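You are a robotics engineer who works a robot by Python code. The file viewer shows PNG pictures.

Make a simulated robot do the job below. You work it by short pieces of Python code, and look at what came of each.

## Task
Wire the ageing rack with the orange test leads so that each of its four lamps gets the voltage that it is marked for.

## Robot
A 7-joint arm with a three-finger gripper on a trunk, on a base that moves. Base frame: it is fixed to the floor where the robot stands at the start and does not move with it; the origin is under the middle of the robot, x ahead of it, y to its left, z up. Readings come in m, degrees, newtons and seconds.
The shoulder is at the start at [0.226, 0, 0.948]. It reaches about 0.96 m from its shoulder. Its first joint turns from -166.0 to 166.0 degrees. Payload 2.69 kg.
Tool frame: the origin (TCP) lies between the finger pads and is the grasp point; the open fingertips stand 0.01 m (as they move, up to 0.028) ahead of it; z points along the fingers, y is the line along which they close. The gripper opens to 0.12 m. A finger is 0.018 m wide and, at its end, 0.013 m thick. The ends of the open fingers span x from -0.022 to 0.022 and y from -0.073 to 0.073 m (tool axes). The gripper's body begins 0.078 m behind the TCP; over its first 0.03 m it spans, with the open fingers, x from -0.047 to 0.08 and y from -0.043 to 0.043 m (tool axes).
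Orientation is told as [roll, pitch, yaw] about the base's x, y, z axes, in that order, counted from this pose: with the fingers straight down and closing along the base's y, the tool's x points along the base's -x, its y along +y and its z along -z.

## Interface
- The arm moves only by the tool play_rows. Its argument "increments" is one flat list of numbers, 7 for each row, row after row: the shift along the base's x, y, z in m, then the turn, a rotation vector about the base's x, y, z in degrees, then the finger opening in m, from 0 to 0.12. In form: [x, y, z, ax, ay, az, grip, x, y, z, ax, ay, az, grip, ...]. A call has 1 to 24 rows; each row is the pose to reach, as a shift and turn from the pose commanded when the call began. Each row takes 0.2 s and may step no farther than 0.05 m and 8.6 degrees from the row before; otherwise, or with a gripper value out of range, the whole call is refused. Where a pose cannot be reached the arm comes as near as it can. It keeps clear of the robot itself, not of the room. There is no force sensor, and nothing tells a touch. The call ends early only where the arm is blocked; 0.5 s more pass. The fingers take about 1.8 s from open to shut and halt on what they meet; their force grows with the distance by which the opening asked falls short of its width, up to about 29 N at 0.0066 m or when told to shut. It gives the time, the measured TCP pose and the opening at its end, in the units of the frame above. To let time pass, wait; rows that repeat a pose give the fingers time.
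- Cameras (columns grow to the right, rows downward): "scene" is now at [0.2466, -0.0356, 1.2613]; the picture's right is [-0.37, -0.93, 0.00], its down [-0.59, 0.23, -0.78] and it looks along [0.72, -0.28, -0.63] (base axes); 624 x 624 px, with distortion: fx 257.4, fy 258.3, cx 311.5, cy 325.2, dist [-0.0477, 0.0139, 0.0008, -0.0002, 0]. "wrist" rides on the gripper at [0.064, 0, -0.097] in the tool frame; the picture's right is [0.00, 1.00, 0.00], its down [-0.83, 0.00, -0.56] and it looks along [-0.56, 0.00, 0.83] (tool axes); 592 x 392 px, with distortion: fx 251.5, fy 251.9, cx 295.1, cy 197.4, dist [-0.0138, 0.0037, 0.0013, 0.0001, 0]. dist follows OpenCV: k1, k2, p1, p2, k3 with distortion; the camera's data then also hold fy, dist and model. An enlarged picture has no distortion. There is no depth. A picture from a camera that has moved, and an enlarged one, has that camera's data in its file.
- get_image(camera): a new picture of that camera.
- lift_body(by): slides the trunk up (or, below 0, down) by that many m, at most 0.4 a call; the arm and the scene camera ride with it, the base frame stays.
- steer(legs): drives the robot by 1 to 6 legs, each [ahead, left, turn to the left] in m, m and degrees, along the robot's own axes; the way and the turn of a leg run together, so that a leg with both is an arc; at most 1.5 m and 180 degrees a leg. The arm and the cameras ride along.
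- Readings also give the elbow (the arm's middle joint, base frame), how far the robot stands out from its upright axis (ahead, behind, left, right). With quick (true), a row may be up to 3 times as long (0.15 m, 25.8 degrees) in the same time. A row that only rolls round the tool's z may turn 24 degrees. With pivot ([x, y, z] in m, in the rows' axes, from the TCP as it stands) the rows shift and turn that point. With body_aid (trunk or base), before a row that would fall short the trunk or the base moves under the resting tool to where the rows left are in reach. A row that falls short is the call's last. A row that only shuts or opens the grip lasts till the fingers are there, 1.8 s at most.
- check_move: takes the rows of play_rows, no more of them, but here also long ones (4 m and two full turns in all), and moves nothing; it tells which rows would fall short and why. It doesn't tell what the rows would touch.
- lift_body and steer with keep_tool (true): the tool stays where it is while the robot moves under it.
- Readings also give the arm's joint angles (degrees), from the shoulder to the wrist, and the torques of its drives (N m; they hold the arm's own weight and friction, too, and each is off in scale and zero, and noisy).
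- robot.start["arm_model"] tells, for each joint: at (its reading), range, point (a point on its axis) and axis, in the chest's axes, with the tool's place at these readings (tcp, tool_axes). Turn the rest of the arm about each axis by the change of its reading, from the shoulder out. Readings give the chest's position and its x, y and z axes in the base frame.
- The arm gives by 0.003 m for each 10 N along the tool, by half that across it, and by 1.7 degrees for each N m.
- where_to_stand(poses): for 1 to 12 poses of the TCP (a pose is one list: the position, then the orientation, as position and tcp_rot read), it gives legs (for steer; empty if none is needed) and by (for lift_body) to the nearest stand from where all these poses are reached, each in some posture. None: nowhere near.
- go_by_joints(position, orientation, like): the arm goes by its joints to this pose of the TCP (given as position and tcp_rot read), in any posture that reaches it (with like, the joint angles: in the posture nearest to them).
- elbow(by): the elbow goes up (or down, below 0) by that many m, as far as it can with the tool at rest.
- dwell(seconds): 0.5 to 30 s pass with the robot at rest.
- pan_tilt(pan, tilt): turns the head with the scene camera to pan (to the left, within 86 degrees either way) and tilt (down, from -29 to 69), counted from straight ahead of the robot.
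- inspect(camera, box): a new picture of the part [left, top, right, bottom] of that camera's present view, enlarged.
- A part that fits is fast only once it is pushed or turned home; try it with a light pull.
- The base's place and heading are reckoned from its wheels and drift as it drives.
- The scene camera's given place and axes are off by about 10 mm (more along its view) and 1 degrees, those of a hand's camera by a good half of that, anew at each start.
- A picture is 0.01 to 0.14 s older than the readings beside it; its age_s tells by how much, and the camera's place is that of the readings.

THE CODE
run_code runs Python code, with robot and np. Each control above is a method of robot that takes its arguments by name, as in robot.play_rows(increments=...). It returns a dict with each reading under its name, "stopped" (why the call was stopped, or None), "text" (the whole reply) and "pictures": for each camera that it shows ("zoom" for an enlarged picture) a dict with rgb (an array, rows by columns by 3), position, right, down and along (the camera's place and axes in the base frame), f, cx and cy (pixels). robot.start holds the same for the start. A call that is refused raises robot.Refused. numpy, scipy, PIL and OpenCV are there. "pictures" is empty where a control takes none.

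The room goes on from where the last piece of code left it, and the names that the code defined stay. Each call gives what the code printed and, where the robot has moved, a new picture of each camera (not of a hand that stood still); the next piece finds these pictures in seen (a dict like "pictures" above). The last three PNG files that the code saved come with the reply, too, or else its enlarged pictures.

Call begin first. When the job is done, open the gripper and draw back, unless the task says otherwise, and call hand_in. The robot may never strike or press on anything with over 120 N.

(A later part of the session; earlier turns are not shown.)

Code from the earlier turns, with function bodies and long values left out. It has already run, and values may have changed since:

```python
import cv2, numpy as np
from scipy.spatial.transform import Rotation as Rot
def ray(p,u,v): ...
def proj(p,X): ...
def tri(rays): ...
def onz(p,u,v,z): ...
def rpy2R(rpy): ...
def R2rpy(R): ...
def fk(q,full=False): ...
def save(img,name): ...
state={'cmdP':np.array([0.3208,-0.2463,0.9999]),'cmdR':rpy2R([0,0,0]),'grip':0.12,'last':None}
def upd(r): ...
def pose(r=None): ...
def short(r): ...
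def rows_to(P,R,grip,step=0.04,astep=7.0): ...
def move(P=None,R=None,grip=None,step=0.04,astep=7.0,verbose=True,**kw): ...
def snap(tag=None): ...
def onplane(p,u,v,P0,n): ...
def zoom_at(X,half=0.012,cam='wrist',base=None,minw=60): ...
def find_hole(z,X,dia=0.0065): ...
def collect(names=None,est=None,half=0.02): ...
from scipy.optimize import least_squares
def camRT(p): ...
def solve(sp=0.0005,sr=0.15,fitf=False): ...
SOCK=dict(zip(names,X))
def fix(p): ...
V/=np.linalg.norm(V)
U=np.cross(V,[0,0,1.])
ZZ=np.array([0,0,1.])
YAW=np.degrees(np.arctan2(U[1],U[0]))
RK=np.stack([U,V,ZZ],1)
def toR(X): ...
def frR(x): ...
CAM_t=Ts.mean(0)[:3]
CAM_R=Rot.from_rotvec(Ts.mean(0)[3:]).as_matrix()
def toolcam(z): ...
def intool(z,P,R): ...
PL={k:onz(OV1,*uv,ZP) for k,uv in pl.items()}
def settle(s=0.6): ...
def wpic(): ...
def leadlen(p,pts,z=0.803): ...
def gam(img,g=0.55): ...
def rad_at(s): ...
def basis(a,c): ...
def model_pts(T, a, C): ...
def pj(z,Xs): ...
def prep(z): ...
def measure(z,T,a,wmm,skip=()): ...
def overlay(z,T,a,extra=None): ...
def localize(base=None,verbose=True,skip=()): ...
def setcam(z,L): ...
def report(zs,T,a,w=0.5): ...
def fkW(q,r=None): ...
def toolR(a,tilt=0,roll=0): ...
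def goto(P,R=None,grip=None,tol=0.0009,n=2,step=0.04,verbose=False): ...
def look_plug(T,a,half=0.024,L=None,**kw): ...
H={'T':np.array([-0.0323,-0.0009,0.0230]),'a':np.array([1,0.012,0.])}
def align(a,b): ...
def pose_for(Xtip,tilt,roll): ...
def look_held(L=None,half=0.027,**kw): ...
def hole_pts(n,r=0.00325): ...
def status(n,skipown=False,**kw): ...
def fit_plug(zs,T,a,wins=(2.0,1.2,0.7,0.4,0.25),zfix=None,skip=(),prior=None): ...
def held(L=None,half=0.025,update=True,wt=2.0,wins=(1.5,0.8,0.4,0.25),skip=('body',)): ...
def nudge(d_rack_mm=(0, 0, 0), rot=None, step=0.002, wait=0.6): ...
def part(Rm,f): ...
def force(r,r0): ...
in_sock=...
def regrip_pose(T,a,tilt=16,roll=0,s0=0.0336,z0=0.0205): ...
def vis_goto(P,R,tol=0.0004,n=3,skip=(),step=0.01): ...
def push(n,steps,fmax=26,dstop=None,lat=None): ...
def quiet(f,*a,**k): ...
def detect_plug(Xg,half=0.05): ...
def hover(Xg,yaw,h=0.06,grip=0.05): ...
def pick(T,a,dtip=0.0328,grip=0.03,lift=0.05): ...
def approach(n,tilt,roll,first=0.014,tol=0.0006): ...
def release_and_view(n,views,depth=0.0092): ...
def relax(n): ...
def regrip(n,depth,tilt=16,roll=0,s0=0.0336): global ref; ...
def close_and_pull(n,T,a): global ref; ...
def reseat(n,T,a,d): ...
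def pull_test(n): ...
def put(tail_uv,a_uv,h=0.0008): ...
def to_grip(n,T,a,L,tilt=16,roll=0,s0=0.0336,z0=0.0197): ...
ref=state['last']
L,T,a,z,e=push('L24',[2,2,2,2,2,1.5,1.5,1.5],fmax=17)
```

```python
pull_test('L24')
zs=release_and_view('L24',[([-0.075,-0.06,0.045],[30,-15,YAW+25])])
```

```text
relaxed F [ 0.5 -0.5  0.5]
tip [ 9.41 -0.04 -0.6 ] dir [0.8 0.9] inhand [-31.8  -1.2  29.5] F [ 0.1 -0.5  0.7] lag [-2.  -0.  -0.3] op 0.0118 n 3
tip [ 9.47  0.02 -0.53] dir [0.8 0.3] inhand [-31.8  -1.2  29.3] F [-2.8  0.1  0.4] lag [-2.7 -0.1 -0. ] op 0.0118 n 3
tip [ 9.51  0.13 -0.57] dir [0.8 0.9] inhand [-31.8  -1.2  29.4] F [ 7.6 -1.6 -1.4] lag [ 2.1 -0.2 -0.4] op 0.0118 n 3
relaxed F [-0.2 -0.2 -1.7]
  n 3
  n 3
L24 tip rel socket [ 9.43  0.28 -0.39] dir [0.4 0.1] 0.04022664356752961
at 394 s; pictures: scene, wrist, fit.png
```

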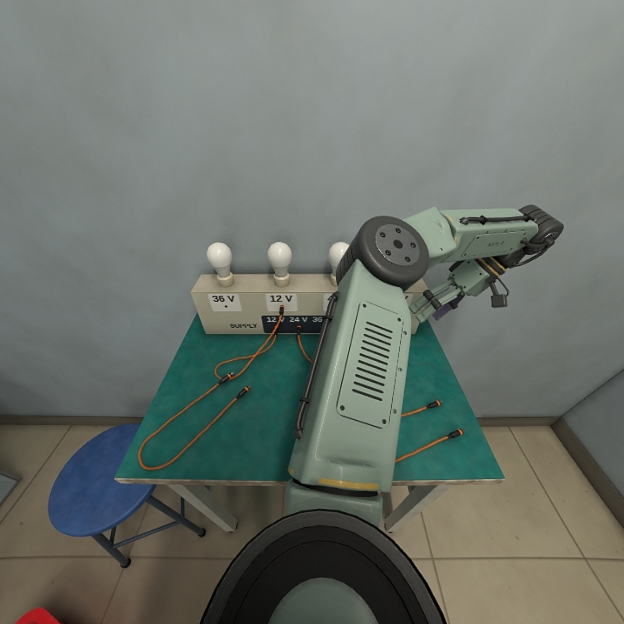

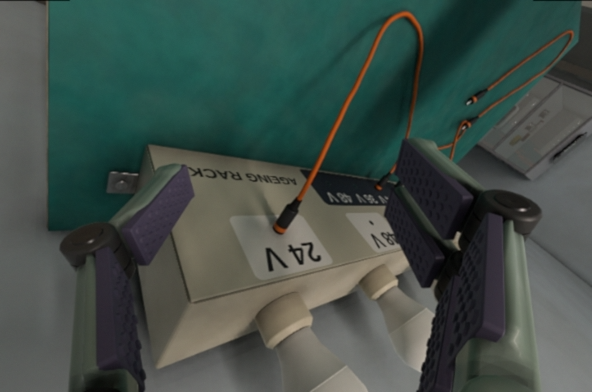

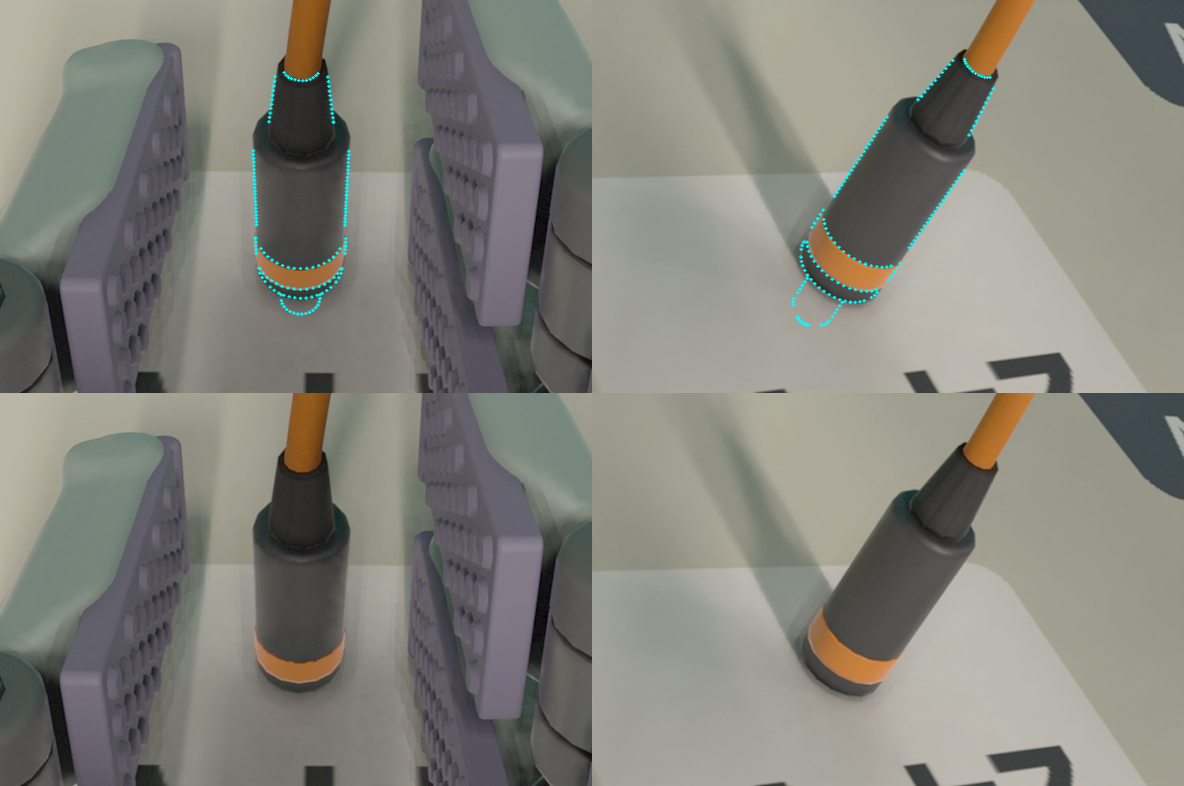

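```python
move(frR([-0.16,-0.22,0.98]),[0,0,YAW],grip=0.07,step=0.02)
move(frR([-0.20,0.18,0.96]),[0,0,-42],grip=0.09,step=0.03)
move(frR([-0.20,0.19,0.91]),step=0.02);settle()
b=fix(wpic());z=zoom_at((PL['C1']+PL['C2'])/2,half=0.07,base=b)
print(state['last']['elbow'])
```

```text
t 395.5 P [0.7085, -0.4643, 0.9807] rot [-0.1, -0.1, -5.6] op 0.0698 q [-28.8, 111.4, 77.1, 105.3, -114.1, -95.9, -79.1] stopped None
t 398.6 P [0.7057, -0.0621, 0.959] rot [0.0, -0.2, -42.1] op 0.09 q [-87.3, 103.4, 71.9, 115.7, -110.4, -99.7, 5.2] stopped None
t 399.7 P [0.7068, -0.0535, 0.9101] rot [0.1, 0.0, -42.0] op 0.09 q [-88.4, 99.8, 77.2, 118.2, -104.7, -96.5, 5.9] stopped None
[0.3998, 0.1299, 1.0946]
at 400 s; pictures: scene, wrist, 1564_zoom.png
```

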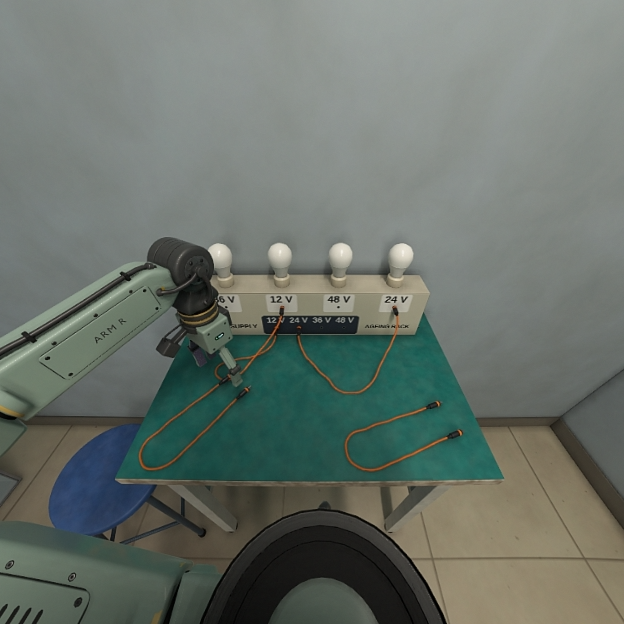

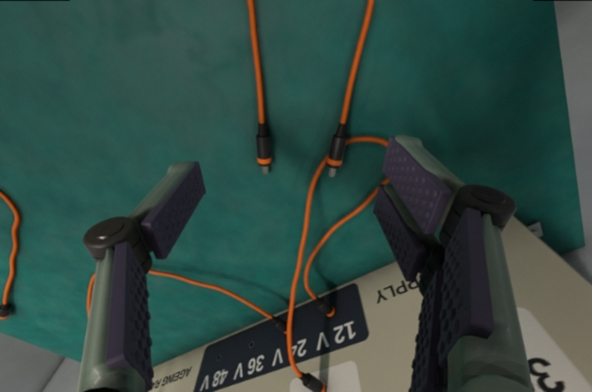

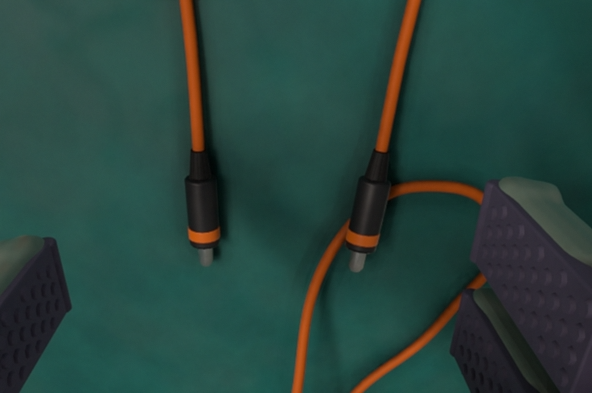

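```python
T,a=hover(PL['C1'],-45,h=0.06,grip=0.04)
pick(T,a,dtip=0.0283,grip=0.028)
H['piv']=(0.026,H['piv'][1]-0.0003);held(update=False,wt=0);
```

```text
t 402.0 P [0.6983, -0.0806, 0.8871] rot [-0.1, -0.3, -45.3] op 0.0395 q [-87.4, 98.4, 78.8, 122.6, -103.2, -94.5, 4.2] stopped None
plug tip(rack) [-0.1788  0.1432  0.8058] axis [-0.7997  0.6005  0.0001] | tool tip mm [-31.4   3.2  83.3] yaw,pitch in tool [-3.1  0.3] n 173 142 0.034
plug tip(rack) [-0.1795  0.1422  0.8058] axis [-0.7977  0.603   0.0003] | tool tip mm [-26.2  -0.7  52.4] yaw,pitch in tool [-0.1  0.2] n 166 128 0.036
plug tip(rack) [-0.1795  0.1435  0.8058] axis [-0.7979  0.6028  0.0003] | tool tip mm [-27.5  -1.4  29.8] yaw,pitch in tool [ 0.2 -0.3] n 170 104 0.054
plug tip(rack) [-0.1778  0.1432  0.8058] axis [-0.7984  0.6021  0.0005] | tool tip mm [-29.1  -1.5  23.2] yaw,pitch in tool [ 0.1 -0.3] n 164 101 0.057
plug tip(rack) [-0.1799  0.1426  0.8058] axis [-0.7975  0.6033 -0.    ] | tool tip mm [-26.9  -1.9  22.8] yaw,pitch in tool [ 0.2 -0.2] n 159 119 0.05
plug tip(rack) [-0.1791  0.142   0.8044] axis [-0.7985  0.602   0.0002] | tool tip mm [-27.9  -1.9  24.2] yaw,pitch in tool [ 0.1 -0.2] n 164 98 0.054
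piv z 0.022896681685321545 0.024277405620818315
opening 0.0115
plug tip(rack) [-0.1782  0.1453  0.855 ] axis [-0.7985  0.6015  0.0226] | tool tip mm [-27.4  -0.7  23.8] yaw,pitch in tool [-0.  1.] n 119 91 0.047
opening 0.0115 [-86.4, 97.7, 80.8, 122.1, -101.5, -93.8, 1.0]
plug tip(rack) [-0.1769  0.1442  0.8538] axis [-0.7989  0.6005 -0.0354] | tool tip mm [-29.   -0.7  25. ] yaw,pitch in tool [-0.1 -2.3] n 125 112 0.017
at 412 s; pictures: scene, wrist, fit.png
```

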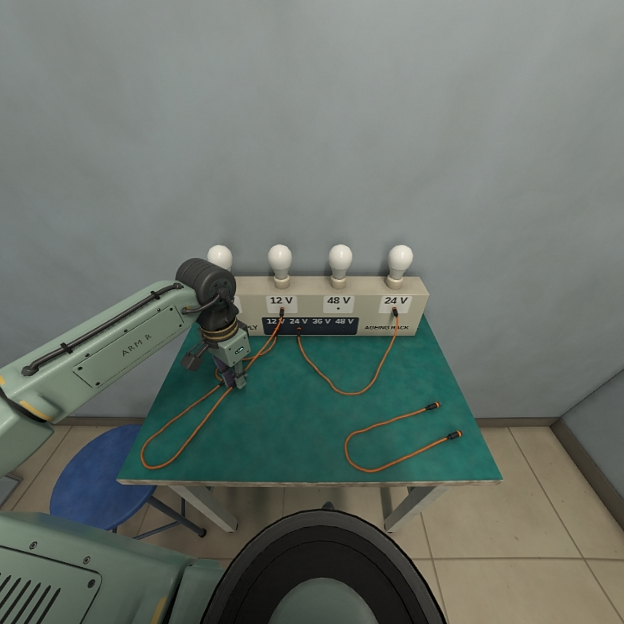

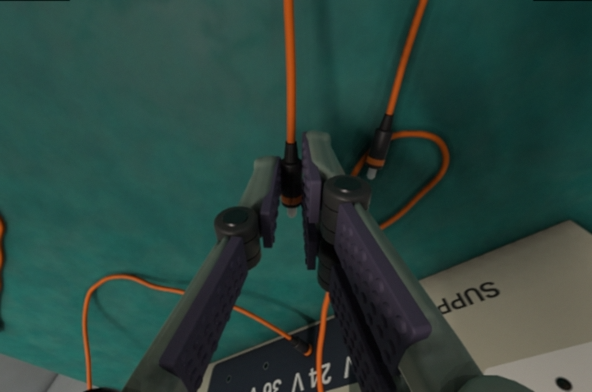

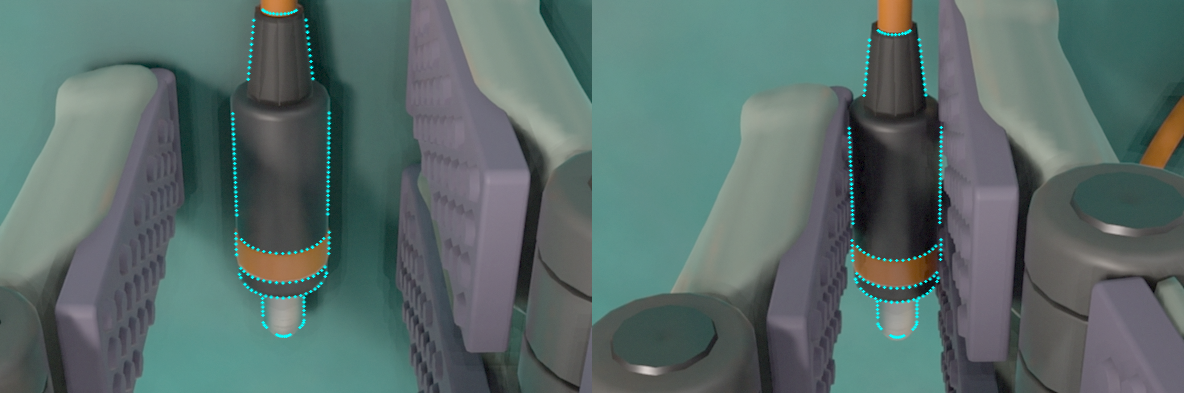

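```python
move(frR([-0.20,0.12,0.91]),step=0.012,verbose=False)
move(frR([-0.17,0.0,0.925]),[0,0,-30],step=0.012,verbose=False)
P,R=pose_for(SOCK['L48']-U*0.04,0,20);move(P,R,step=0.012,astep=4)
L,T,a,z,e=approach('L48',0,20)
ref=state['last']
L,T,a,z,e=push('L48',[2.5,2,2,1.5,1.2,1.0,1],fmax=7.0,dstop=4.5,lat=-e[1:]*500)
```

```text
t 418.1 P [0.815, -0.3203, 0.9257] rot [-19.9, -0.9, -5.1] op 0.0115 q [-54.2, 99.6, 80.9, 102.5, -113.8, -81.0, -48.8] stopped None
tip [-13.42  -0.82  -0.64] dir [0.4 0.2] inhand [-27.2  -0.8  23.5] [0.1 1.1] n 2
tip [-6.13  0.1  -0.48] dir [-0.2  0.2] inhand [-27.1  -0.8  23.6] [0.1 1.3] n 2
tip [-1.94  0.14 -0.56] dir [0.  0.2] inhand [-27.1  -0.8  23.6] [0.1 1.3] n 1
tip [-0.66  0.19  0.65] dir [0.1 0.4] inhand [-27.1  -0.8  23.7] F [0.2 0.3 0.4] lag [-0.6  0.4  0.6] op 0.0115 n 1
tip [ 1.75 -0.38 -0.91] dir [0.9 2.5] inhand [-27.1  -0.9  24.6] F [2.5 0.3 2.6] lag [-1.2  0.7  1.1] op 0.0115 n 1
tip [ 3.02 -0.38 -1.66] dir [0.8 2.6] inhand [-27.1  -0.8  24.6] F [3.8 0.  3. ] lag [-0.5  0.8  1.8] op 0.0115 n 1
tip [ 3.54 -0.4  -0.9 ] dir [0.9 2.5] inhand [-27.1  -0.8  24.6] F [ 5.7 -0.5  2.8] lag [0.5 0.8 1.1] op 0.0115 n 1
tip [ 4.8  -0.28 -1.58] dir [0.8 2.8] inhand [-27.1  -0.7  24.6] F [ 7.6 -0.6  2.9] lag [0.4 0.7 1.6] op 0.0115 n 1
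at 428 s; pictures: scene, wrist, fit.png
```

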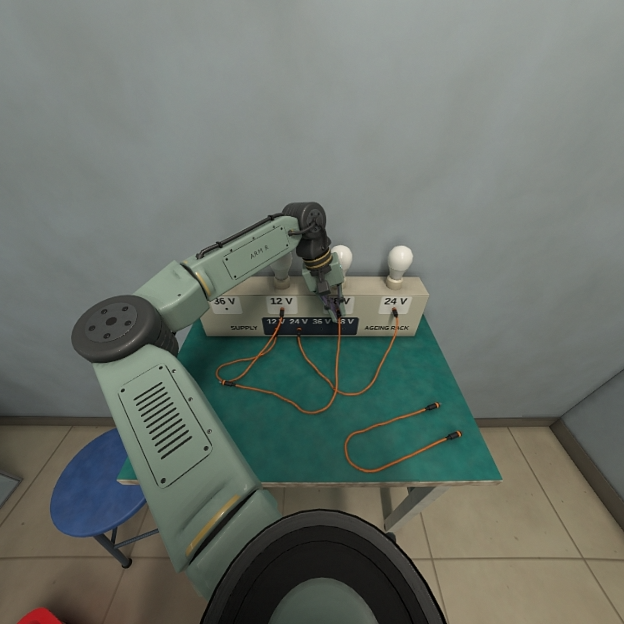

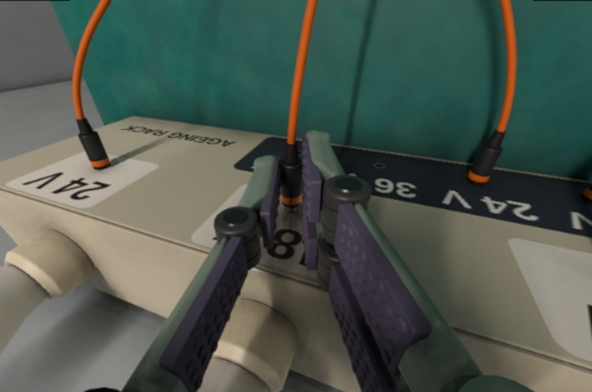

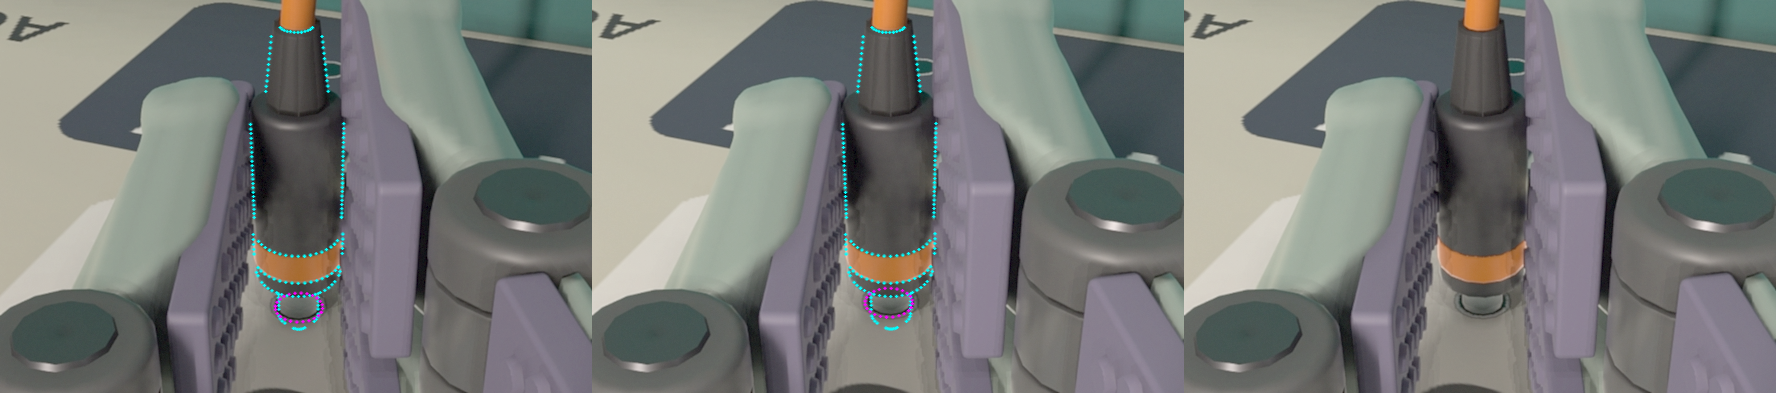

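```python
def regrip2(n,a_est,depth=0.0043,tilt=16,roll=0):
    T=SOCK[n]-a_est*depth
    move(grip=0.026,verbose=False);settle(0.8)
    P,R,Tt,at=regrip_pose(T,a_est,tilt,roll,0.0336,0.0197)
    move(state['cmdP']-U*0.004,verbose=False)
    move(P-U*0.003,R,step=0.01,astep=4,verbose=False);settle()
    L=localize(skip=(n,))
    T,a,z=in_sock(n,L,depth,wt=1.0,a0=a_est,wins=(2.5,2.0,1.2,0.7,0.4,0.25))
    save(np.hstack([overlay(z,T,a,hole_pts(n)),gam(z['rgb'])]),'fit.png')
    return L,T,a
relax('L48')
L,T,a,z,e=push('L48',[-0.6],fmax=99);a_est=a
L,T,a,z,e=push('L48',[2.6],fmax=99);relax('L48')
L,T,a=regrip2('L48',a_est)
```

```text
relaxed F [ 1.4 -0.2  3.5]
tip [ 4.78 -0.28 -1.39] dir [0.7 2.5] inhand [-27.1  -0.8  24.6] F [ 1.3 -0.3  3.4] lag [-2.3  0.7  1.6] op 0.0115 n 1
tip [ 4.14 -0.3  -0.12] dir [0.7 2.4] inhand [-27.1  -0.7  24.4] F [ 6.5 -0.6  3.7] lag [0.8 0.8 0.4] op 0.0115 n 1
relaxed F [ 1.3 -0.   1.2]
loc ['S48'] d [ 0.09 -0.7   0.15] [-0.02 -0.   -0.01] res 0.1
plug tip(rack) [ 0.0037 -0.075   0.9047] axis [-0.9994  0.0013  0.0352] | tool tip mm [-33.4   0.2  28.6] yaw,pitch in tool [-0.7 15.7] n 141 77 0.073
>> in L48 depth mm 3.71 tail dir deg (left,up) [0.1 2. ]
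at 437 s; pictures: scene, wrist, fit.png
```

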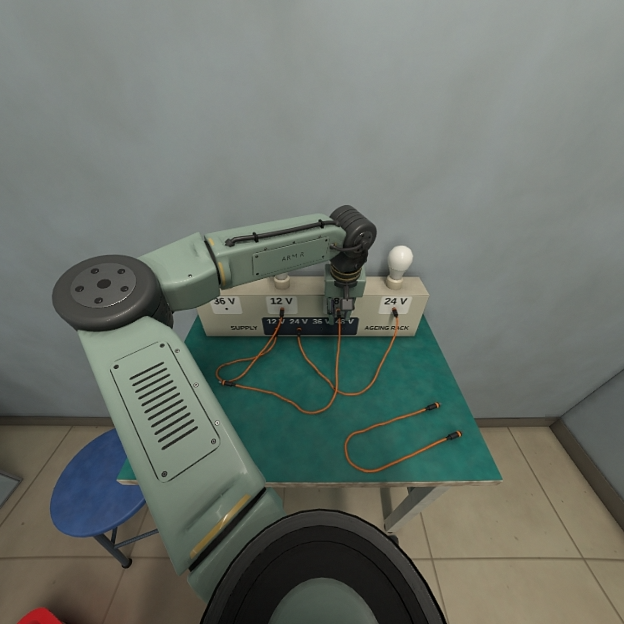

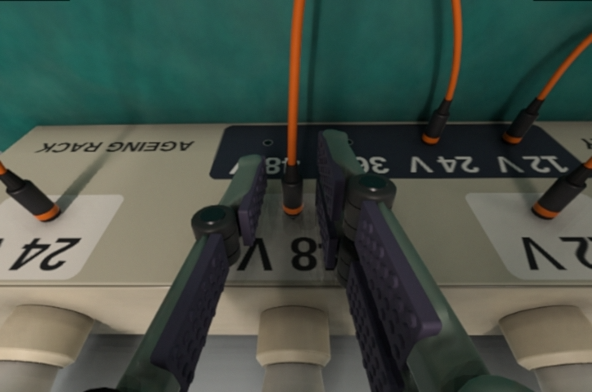

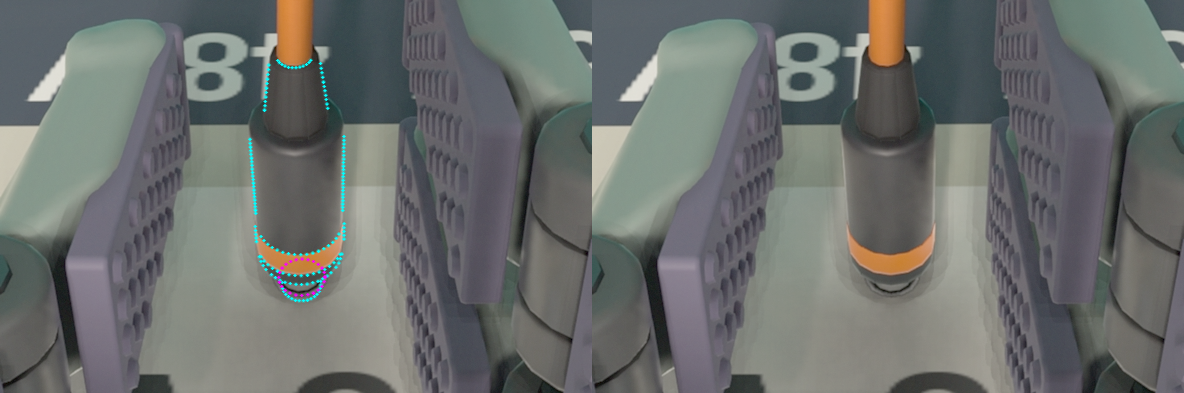

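```python
L,z=to_grip('L48',T,a,L)
close_and_pull('L48',T,a)
move(state['cmdP']-U*0.015,step=0.01,verbose=False)
P,R=pose_for(SOCK['S36']-U*0.03,16,0);move(P,R,step=0.012,astep=4)
L,T,a,z,e=approach('S36',16,0)
```

```text
in hand [-31.5319  -0.4585  27.6459] (0.027, np.float64(0.020165803586149725)) wanted [-32.2984  -0.8     28.9614] n 1
op 0.0116 F [ 0.4 -1.2  0.1]
F [ 0.  -2.6  2.5]
F [0.1 0.1 0.1]
F [-0.  -0.   0.2]
loc ['S36', 'L48'] d [ 0.33 -0.33  1.13] [ 0.07 -0.03 -0.01] res 0.2
plug tip(rack) [-0.0147 -0.0754  0.9058] axis [-0.9988  0.0238  0.0428] | tool tip mm [-31.3  -1.3  27.8] yaw,pitch in tool [ 1.6 16.5] n 107 68 0.047
>> tip rel socket mm [-14.69  -0.5    0.92] tail dir deg (left,up) [1.4 2.5] tq [0.09, 16.24, -10.25, -2.88, 0.36, 0.2, 0.0]
free:
plug tip(rack) [-0.0149 -0.0754  0.906 ] axis [-0.9987  0.0243  0.0458] | tool tip mm [-31.1  -1.3  27.6] yaw,pitch in tool [ 1.6 16.6] n 107 65 0.048
t 450.6 P [0.8194, -0.2852, 0.8504] rot [0.0, -16.4, -3.7] op 0.0116 q [-55.4, 103.7, 91.0, 117.7, -86.8, -75.5, -65.0] stopped None
tip [-12.16   0.02   0.07] dir [-0.  -0.7] inhand [-31.7  -1.4  27.4] [ 1.6 15.6] n 2
tip [-5.63 -0.52  0.62] dir [-0.  -0.2] inhand [-31.7  -1.3  27.5] [ 1.6 15.7] n 1
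tip [-2.43 -0.5  -0.39] dir [ 0.  -0.3] inhand [-31.7  -1.4  27.5] [ 1.7 15.6] n 1
tip [-2.46 -0.47 -0.36] dir [ 0.  -0.3] inhand [-31.7  -1.4  27.4] [ 1.6 15.6] n 1
at 456 s; pictures: scene, wrist, fit.png
```

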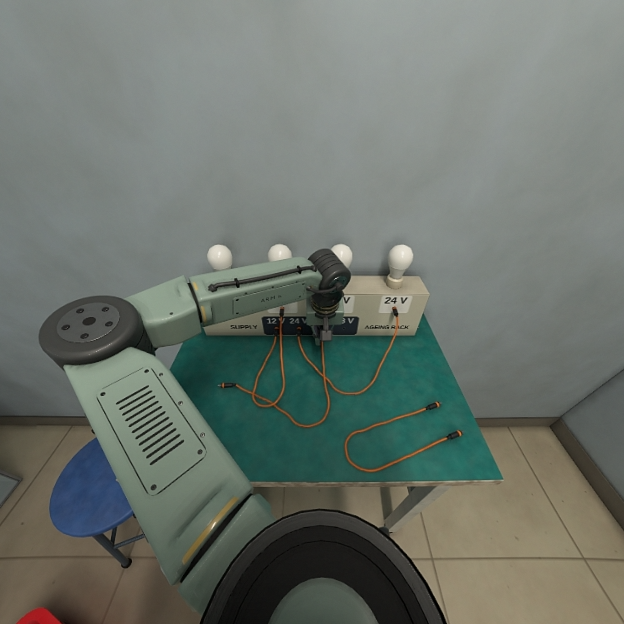

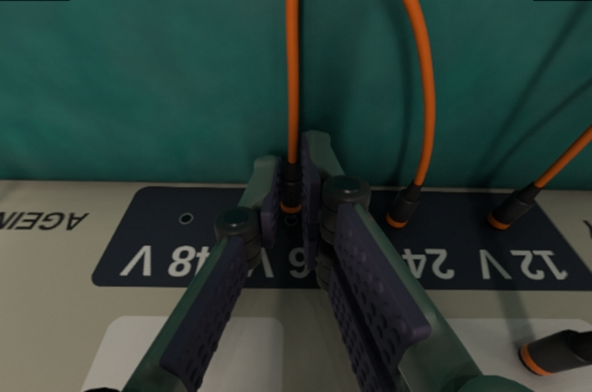

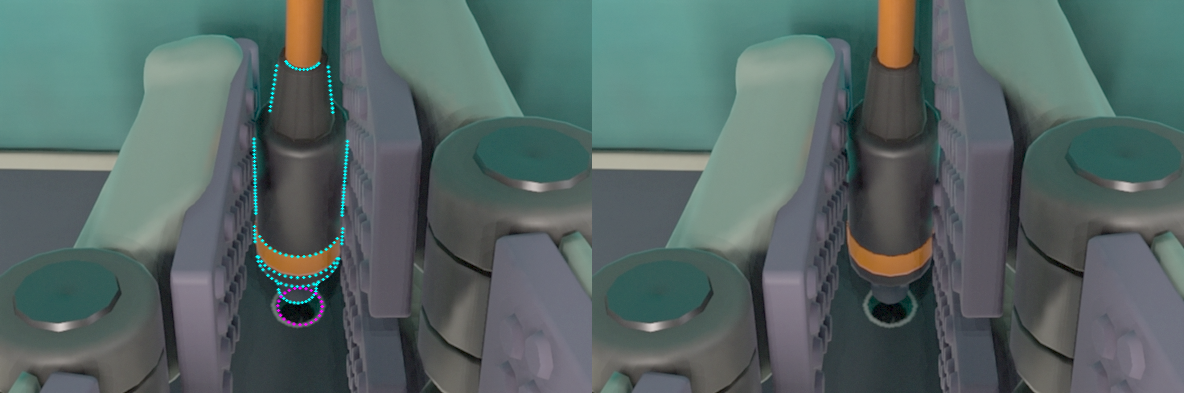

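```python
ref=state['last']
L,T,a,z,e=push('S36',[2.5,2],fmax=5,lat=(0.3,0.1))
if force(state['last'],ref)[0]<5.5:
    L,T,a,z,e=push('S36',[2.5,2.5,2.5,2.5,2,2,1.5,1.5],fmax=17)
```

```text
tip [-1.2   0.63  0.42] dir [ 0.6 -0.2] inhand [-31.6  -1.6  27.4] F [ 0.1 -0.1 -0.7] lag [-1.3  0.1  0. ] op 0.0116 n 1
tip [0.05 0.05 0.52] dir [0.7 0. ] inhand [-31.6  -1.7  27.5] F [1.6 1.8 0.1] lag [-0.5  0.5 -0.2] op 0.0116 n 1
tip [ 1.56 -0.05  0.39] dir [0.8 0.2] inhand [-31.6  -1.6  27.5] F [ 3.5  0.3 -0.6] lag [ 0.4  0.5 -0.2] op 0.0116 n 1
tip [ 4.27 -0.71 -0.37] dir [1.1 0.4] inhand [-31.6  -1.7  27.5] F [ 6.4  1.7 -0.4] lag [0.1 1.  0.4] op 0.0116 n 1
tip [ 5.07 -0.55  0.05] dir [1.2 0.2] inhand [-31.6  -1.8  27.5] F [ 9.8  1.5 -2.4] lag [1.8 0.8 0.1] op 0.0116 n 1
tip [ 7.46 -0.26  0.43] dir [1.1 0.2] inhand [-31.6  -1.8  27.4] F [ 7.4  1.9 -0.9] lag [ 1.9  0.5 -0.3] op 0.0116 n 1
tip [ 9.39 -0.8  -0.31] dir [1.  0.2] inhand [-31.7  -1.7  27.4] F [ 9.8  1.5 -2.7] lag [2.  1.1 0.5] op 0.0116 n 1
tip [7.57 0.23 1.31] dir [0.8 0.5] inhand [-31.7  -1.7  27.4] F [13.3 -0.2 -2.4] lag [ 5.7  0.3 -1.3] op 0.0116 n 1
tip [ 8.97 -0.51  0.3 ] dir [0.9 0.4] inhand [-31.6  -1.7  27.2] F [18.9  0.5 -3.4] lag [ 5.7  0.9 -0.4] op 0.0116 n 1
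at 466 s; pictures: scene, wrist, fit.png
```

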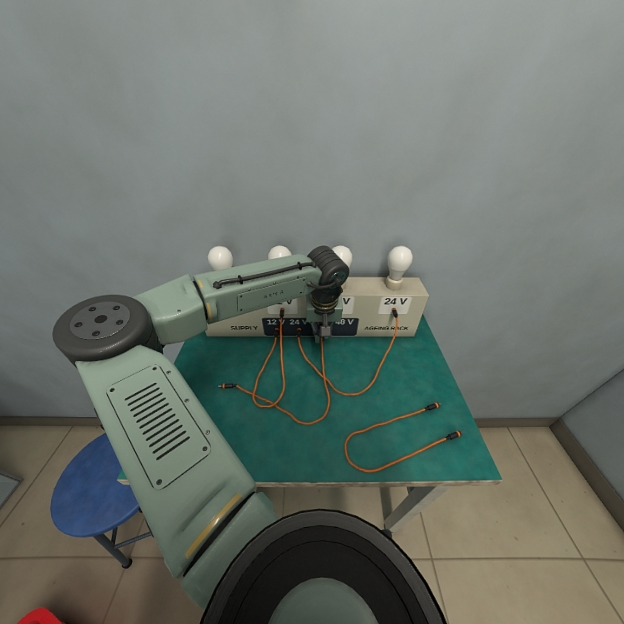

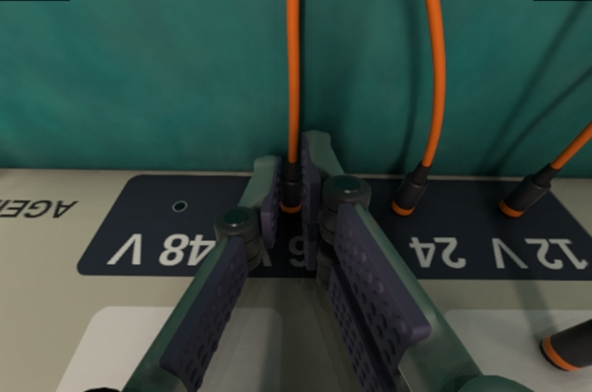

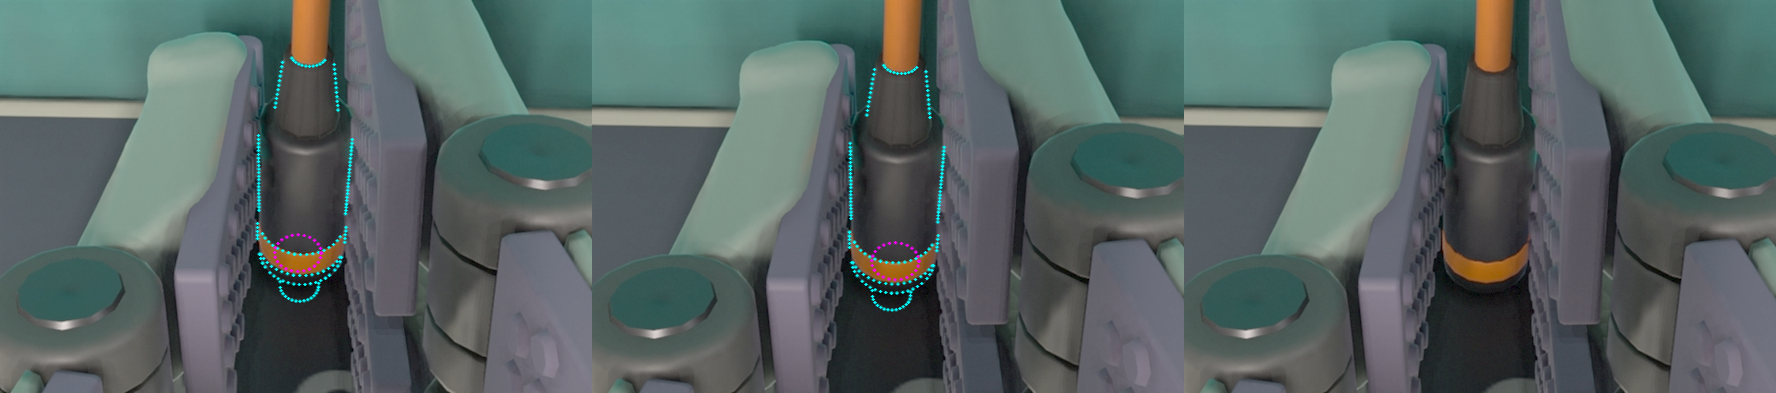

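```python
def repress(n,back=1.5):
    global ref
    relax(n);move(grip=0.02,verbose=False);settle();nudge((-back,0,0))
    ref=state['last'];H['T']=H['T']-H['a']*back*1e-3;H['piv']=(H['piv'][0]+back*1e-3,H['piv'][1])
    move(grip=0.0,verbose=False);settle()
    return push(n,[0.01,2.5,1.5,1.2,1.0],fmax=14)
L,T,a,z,e=repress('S36')
pull_test('S36')
zs=release_and_view('S36',[([-0.075,-0.07,0.045],[30,-15,YAW+25])])
```

```text
relaxed F [0.2 2.5 0.3]
tip [ 8.97 -0.47  0.25] dir [1.9 0.3] inhand [-33.7  -2.1  27.9] F [ 1.   2.1 -0.2] lag [-1.5  0.4  0.1] op 0.0118 n 1
tip [ 8.94 -0.57  0.23] dir [1.9 0.4] inhand [-33.7  -2.2  27.8] F [ 5.8  0.9 -0.4] lag [ 0.8  0.5 -0.1] op 0.0118 n 1
tip [ 9.06 -0.53 -0.04] dir [1.4 0.7] inhand [-33.7  -1.9  28. ] F [10.4  0.7 -0.5] lag [2.2 0.6 0.1] op 0.0118 n 1
tip [ 8.78 -0.32  0.33] dir [1.4 0.6] inhand [-33.7  -1.8  27.9] F [13.3  1.7 -1. ] lag [ 3.7  0.4 -0.3] op 0.0118 n 1
tip [ 9.67 -0.84 -0.4 ] dir [1.  0.7] inhand [-33.7  -1.7  27.9] F [16.5  0.2 -3.4] lag [3.7 1.1 0.3] op 0.0118 n 1
relaxed F [0.8 2.9 0.1]
tip [ 8.59 -0.21  0.48] dir [ 0.9 -0. ] inhand [-33.6  -1.7  27.9] F [-1.6  1.7  0.1] lag [-2.2  0.5  0. ] op 0.0118 n 1
tip [ 8.66 -0.28  0.44] dir [ 0.9 -0.1] inhand [-33.7  -1.7  27.9] F [-4.5  1.5  0.9] lag [-2.9  0.6  0.1] op 0.0118 n 1
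tip [ 8.17 -0.04  0.86] dir [0.9 0.5] inhand [-33.6  -1.7  27.9] F [ 8.3  1.  -0.3] lag [ 2.3  0.3 -0.7] op 0.0118 n 1
relaxed F [ 0.6  2.9 -1.3]
  n 1
  n 2
S36 tip rel socket [ 9.55  0.29 -0.16] dir [ 0.3 -0.7] 0.05845116785147206
at 491 s; pictures: scene, wrist, fit.png
```

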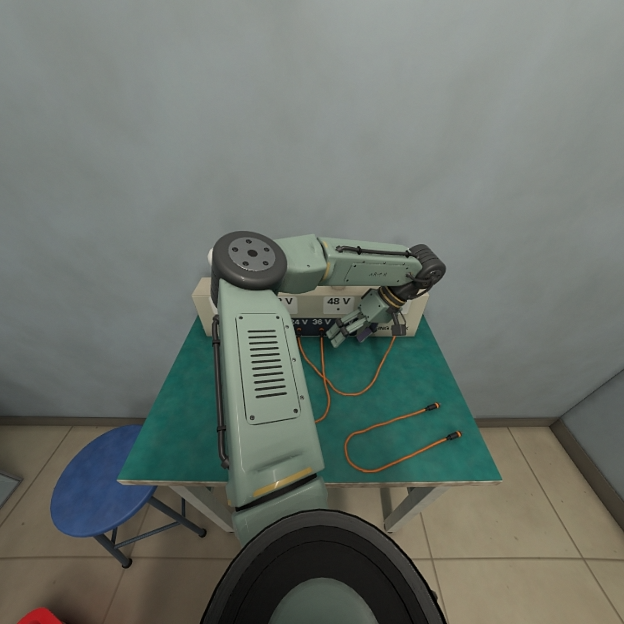

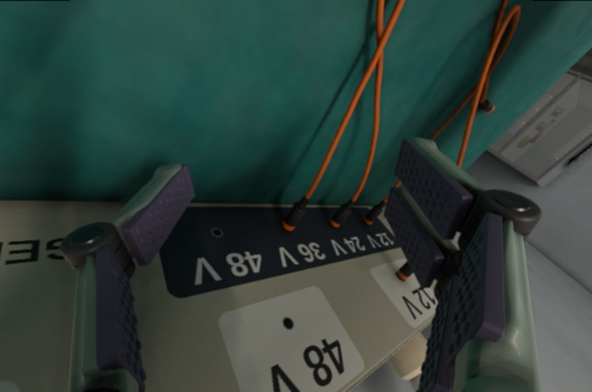

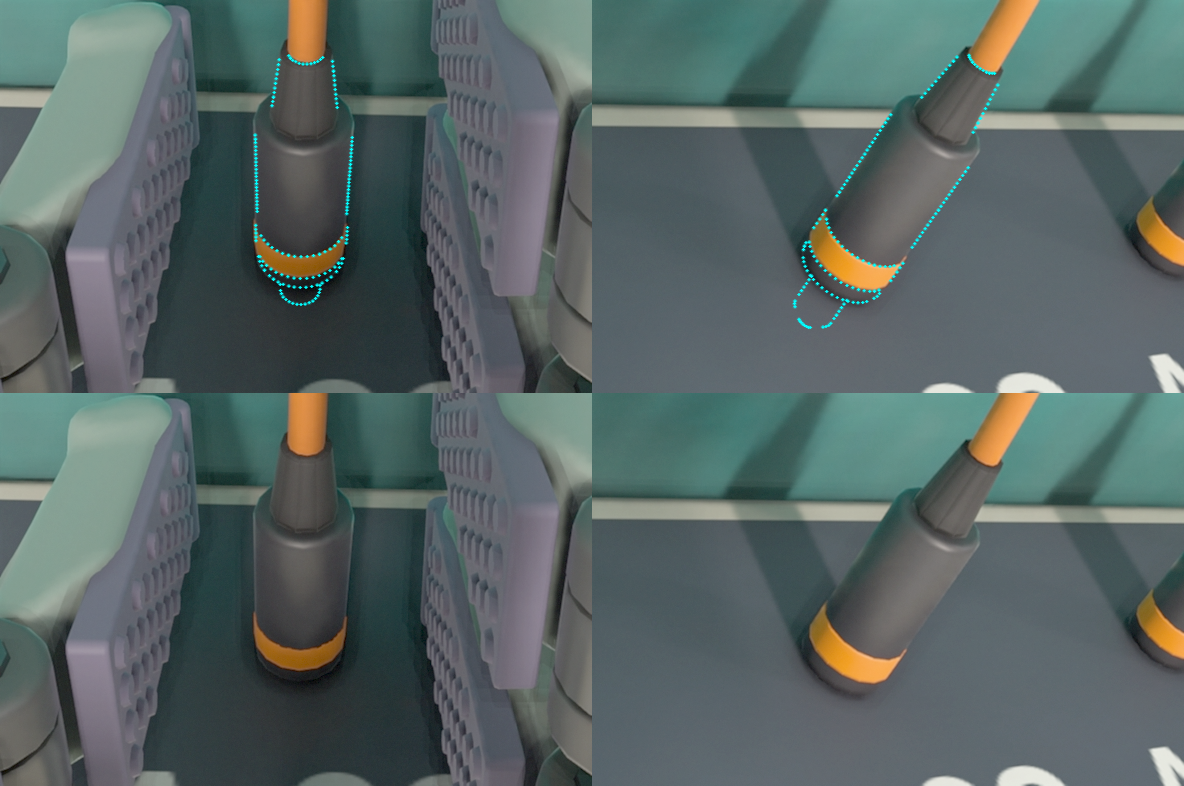

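```python
RES=0.0002
def rectify(z,Xc,half):
    n=int(round(half/RES));g=np.arange(-n,n+1)*RES
    Xs=Xc-g[None,:,None]*V-g[:,None,None]*ZZ
    uv=pj(z,Xs.reshape(-1,3)).reshape(2*n+1,2*n+1,2).astype(np.float32)
    Hh,Ww=z['rgb'].shape[:2];ok=uv[...,0].min()>0 and uv[...,1].min()>0 and uv[...,0].max()<Ww-1 and uv[...,1].max()<Hh-1
    gray=cv2.GaussianBlur(z['rgb'].astype(np.float32).mean(2),(0,0),1.2)
    return cv2.remap(gray,uv[...,0],uv[...,1],cv2.INTER_LINEAR),ok
def match(big,tpl):
    m=cv2.matchTemplate(big,tpl,cv2.TM_CCOEFF_NORMED);i,j=np.unravel_index(m.argmax(),m.shape)
    if not(0<i<m.shape[0]-1 and 0<j<m.shape[1]-1): return 0,0,0
    di=0.5*(m[i-1,j]-m[i+1,j])/(m[i-1,j]-2*m[i,j]+m[i+1,j]);dj=0.5*(m[i,j-1]-m[i,j+1])/(m[i,j-1]-2*m[i,j]+m[i,j+1])
    return m[i,j],-(j+dj-(m.shape[1]-1)/2)*RES,-(i+di-(m.shape[0]-1)/2)*RES
cands=[frR([0,v0+dv,0.928]) for v0 in(0.225,0.075,-0.075,-0.225) for dv in(0.02,0.002,-0.022)]+[frR([0,v0+dv,0.853]) for v0 in(0.096,0.032,-0.032,-0.096) for dv in(0.014,-0.016)]+[frR([0,v,0.836]) for v in(0.215,0.19,0.165,-0.165,-0.19,-0.215,-0.24,-0.265)]
shots=[]
move(frR([-0.13,-0.08,0.95]),[0,-25,YAW],grip=0.12,step=0.02)
for p,rpy in [([-0.15,0.07,0.97],[0,-30,YAW]),([-0.14,-0.04,0.97],[0,-30,YAW+5]),([-0.15,0.02,0.93],[0,-38,YAW])]:
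    move(frR(p),rpy,step=0.02);settle();L=localize();d={}
    for k,Xc in enumerate(cands):
        uv=proj(L['base'],Xc)
        if not(25<uv[0]<567 and 25<uv[1]<367): continue
        z=setcam(zoom_at(Xc,half=0.017,base=L['base'],minw=30),L);im,ok=rectify(z,Xc,0.012)
        if ok: d[k]=im
    shots.append((L['n'],d))
LM=[];tiles=[]
for k,Xc in enumerate(cands):
    best=None
    for i in range(3):
        for j in range(i+1,3):
            if k in shots[i][1] and k in shots[j][1]:
                tp=np.ascontiguousarray(shots[i][1][k][15:-15,15:-15]);s,dv,dz=match(shots[j][1][k],tp)
                gy,gx=np.gradient(tp/tp.mean());ev=np.linalg.eigvalsh([[np.mean(gx*gx),np.mean(gx*gy)],[np.mean(gx*gy),np.mean(gy*gy)]])
                if s>0.95 and ev[0]>1e-4 and (best is None or s>best[0]): best=(s,dv,dz,tp,i,j)
    if best: print(k,toR(Xc),round(float(best[0]),3),round(best[1]*1e3,2),round(best[2]*1e3,2),best[4:]);LM.append((Xc+0.5*(best[1]*V+best[2]*ZZ),best[3]));tiles.append(best[3])
save(np.clip(np.hstack(tiles),0,255).astype(np.uint8),'lm.png')
```

```text
t 493.1 P [0.7522, -0.3282, 0.95] rot [0.1, -24.9, -5.5] op 0.12 q [-56.2, 105.3, 73.6, 130.4, -88.0, -86.1, -76.1] stopped None
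t 495.2 P [0.7443, -0.1758, 0.9705] rot [-0.1, -30.1, -5.4] op 0.12 q [-83.3, 96.8, 65.9, 135.7, -88.0, -83.6, -54.0] stopped None
loc ['S48'] d [-0.03  0.53 -0.52] [0.06 0.02 0.02] res 0.1
t 497.4 P [0.7459, -0.2855, 0.9705] rot [0.3, -30.1, -0.7] op 0.12 q [-64.1, 106.1, 69.5, 135.2, -86.3, -86.5, -78.7] stopped None
loc ['S48', 'L48'] d [-0.22 -0.54  1.55] [-0.07  0.   -0.04] res 0.3
t 499.2 P [0.7408, -0.2268, 0.9316] rot [-0.1, -38.2, -5.4] op 0.12 q [-79.9, 97.3, 74.0, 145.4, -71.9, -77.7, -69.0] stopped None
loc ['S48', 'L48'] d [0.   0.26 0.43] [-0.03 -0.    0.01] res 0.1
3 [-0.     0.095  0.928] 0.996 0.29 -0.54 (0, 2)
4 [-0.     0.077  0.928] 0.999 0.36 -0.41 (0, 1)
5 [0.    0.053 0.928] 1.0 0.2 -0.44 (0, 2)
6 [-0.    -0.055  0.928] 0.999 0.04 -0.18 (1, 2)
7 [ 0.    -0.073  0.928] 0.998 0.07 -0.17 (1, 2)
8 [-0.    -0.097  0.928] 0.997 0.14 -0.1 (1, 2)
12 [0.    0.11  0.853] 0.998 0.16 -0.76 (0, 2)
13 [0.    0.08  0.853] 0.998 0.03 -0.17 (1, 2)
14 [0.    0.046 0.853] 0.999 0.04 -0.42 (0, 1)
15 [0.    0.016 0.853] 1.0 0.01 -0.22 (1, 2)
16 [ 0.    -0.018  0.853] 0.999 0.03 -0.15 (1, 2)
17 [-0.    -0.048  0.853] 1.0 -0.01 -0.17 (0, 2)
18 [ 0.    -0.082  0.853] 0.998 -0.07 -0.04 (0, 2)
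19 [-0.    -0.112  0.853] 0.999 -0.02 0.05 (0, 2)
20 [0.    0.215 0.836] 0.998 0.25 -0.99 (0, 1)
23 [-0.    -0.165  0.836] 0.999 -0.0 0.17 (0, 2)
24 [-0.    -0.19   0.836] 0.997 -0.23 0.34 (0, 1)
25 [-0.    -0.215  0.836] 0.999 0.18 0.42 (0, 2)
26 [-0.    -0.24   0.836] 0.999 0.21 0.44 (0, 2)
27 [ 0.    -0.265  0.836] 0.996 0.48 -0.01 (1, 2)
at 500 s; pictures: scene, wrist, lm.png
```

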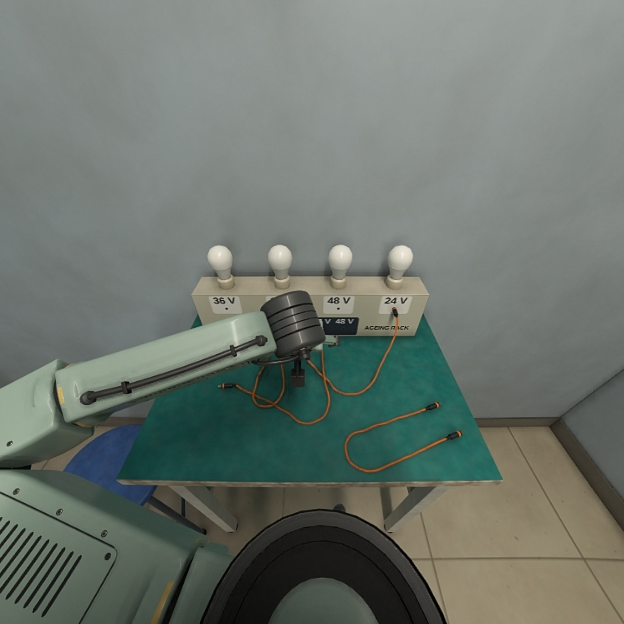

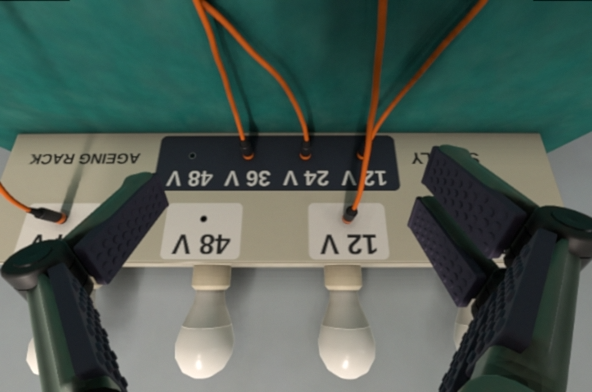

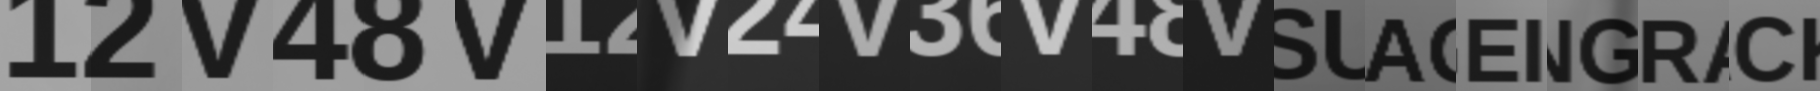

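```python
def localize(base=None,verbose=True,skip=(),maxn=7):
    base=fix(base or wpic());Rm,t=camRT(base);ob=[]
    def vis(Xs,m): 
        if (Xs-t)@base['along']<0.03: return False
        uv=proj(base,Xs);return m<uv[0]<592-m and m<uv[1]<392-m
    for n,Xs in SOCK.items():
        if n in skip or n in FULL or not vis(Xs,12): continue
        z=fix(zoom_at(Xs,half=0.012,base=base,minw=50));b=find_hole(z,Xs)
        if b is None or b[0]/z['f']*((Xs-t)@base['along'])>0.005: continue
        ob.append((Xs,(b[1]-z['cx'])/z['f'],(b[2]-z['cy'])/z['f'],0.00004,n))
    nh=len(ob)
    for k in sorted(range(len(LM)),key=lambda k:np.linalg.norm(LM[k][0]-t)):
        Xs,tp=LM[k]
        if len(ob)>=maxn or np.linalg.norm(Xs-t)>0.34: break
        if not vis(Xs,28): continue
        # skip what the base picture already shows to be hidden
        uv=proj(base,(Xs-np.linspace(-.009,.009,13)[None,:,None]*V-np.linspace(-.009,.009,13)[:,None,None]*ZZ).reshape(-1,3)).reshape(13,13,2).astype(np.float32)
        lo=cv2.remap(base['rgb'].astype(np.float32).mean(2),uv[...,0],uv[...,1],cv2.INTER_LINEAR)
        if np.corrcoef(cv2.GaussianBlur(lo,(0,0),1).ravel(),cv2.GaussianBlur(cv2.resize(tp,(13,13),interpolation=cv2.INTER_AREA),(0,0),1).ravel())[0,1]<0.45: continue
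        z=fix(zoom_at(Xs,half=0.018,base=base,minw=30));im,ok=rectify(z,Xs,0.013)
        if not ok: continue
        s,dv,dz=match(im,tp)
        if s<0.96: continue
        c=Rm.T@(Xs+dv*V+dz*ZZ-t);ob.append((Xs,c[0]/c[2],c[1]/c[2],0.00015,k))
    Pk=np.array(state['last']['position'])
    def res(x):
        E=Rot.from_rotvec(x[3:]).as_matrix();Rn=E@Rm;tn=Pk+E@(t-Pk)+x[:3];o=[]
        for Xs,a_,b_,sg,n in ob:
            c=Rn.T@(Xs-tn);o+=[(c[0]/c[2]-a_)*c[2]/sg,(c[1]/c[2]-b_)*c[2]/sg]
        return np.r_[o,x[:3]/0.0007,x[3:]/np.radians(0.1)]
    s_=least_squares(res,np.zeros(6),x_scale=1e-3,loss='soft_l1',f_scale=2)
    x=s_.x;E=Rot.from_rotvec(x[3:]).as_matrix()
    if verbose: print('loc',[o[4] for o in ob],'d',(RK.T@x[:3]*1000).round(2),np.degrees(x[3:]).round(2),'res',np.abs(s_.fun[:-6]).max().round(1) if ob else None)
    Rn=E@Rm;tn=Pk+E@(t-Pk)+x[:3];Rt=Rn@CAM_R.T
    return {'R':Rn,'t':tn,'base':base,'n':len(ob),'Pt':tn-Rt@CAM_t,'Rt':Rt}
FULL={'S12','L12','S24','L24','S36'}
L=localize(maxn=20)
move(frR([-0.13,0.17,0.97]),[0,-25,YAW-5],step=0.02);settle();L=localize(maxn=20)
tiles=[]
for k in (0,1,2,21,22):
    Xc=cands[k];z=setcam(zoom_at(Xc,half=0.017,base=L['base'],minw=30),L);im,ok=rectify(z,Xc,0.009);tiles.append(im)
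save(np.clip(np.hstack(tiles),0,255).astype(np.uint8),'lm.png')
```

```text
loc ['S48', 'L48', 2, 1, 0, 3, 4, 9, 8, 10, 5, 7, 11, 6, 12, 13] d [0.18 0.32 0.71] [ 0.04  0.04 -0.05] res 1.0
t 501.8 P [0.7754, -0.0788, 0.9705] rot [-0.1, -25.0, -10.3] op 0.12 q [-89.6, 96.1, 68.7, 121.4, -94.9, -82.7, -28.4] stopped None
loc ['S48', 'L36', 'L48', 0, 1, 2, 6, 14, 7, 9] d [-0.2  -0.65  0.42] [0.   0.09 0.07] res 4.5
at 502 s; pictures: scene, wrist, lm.png
```

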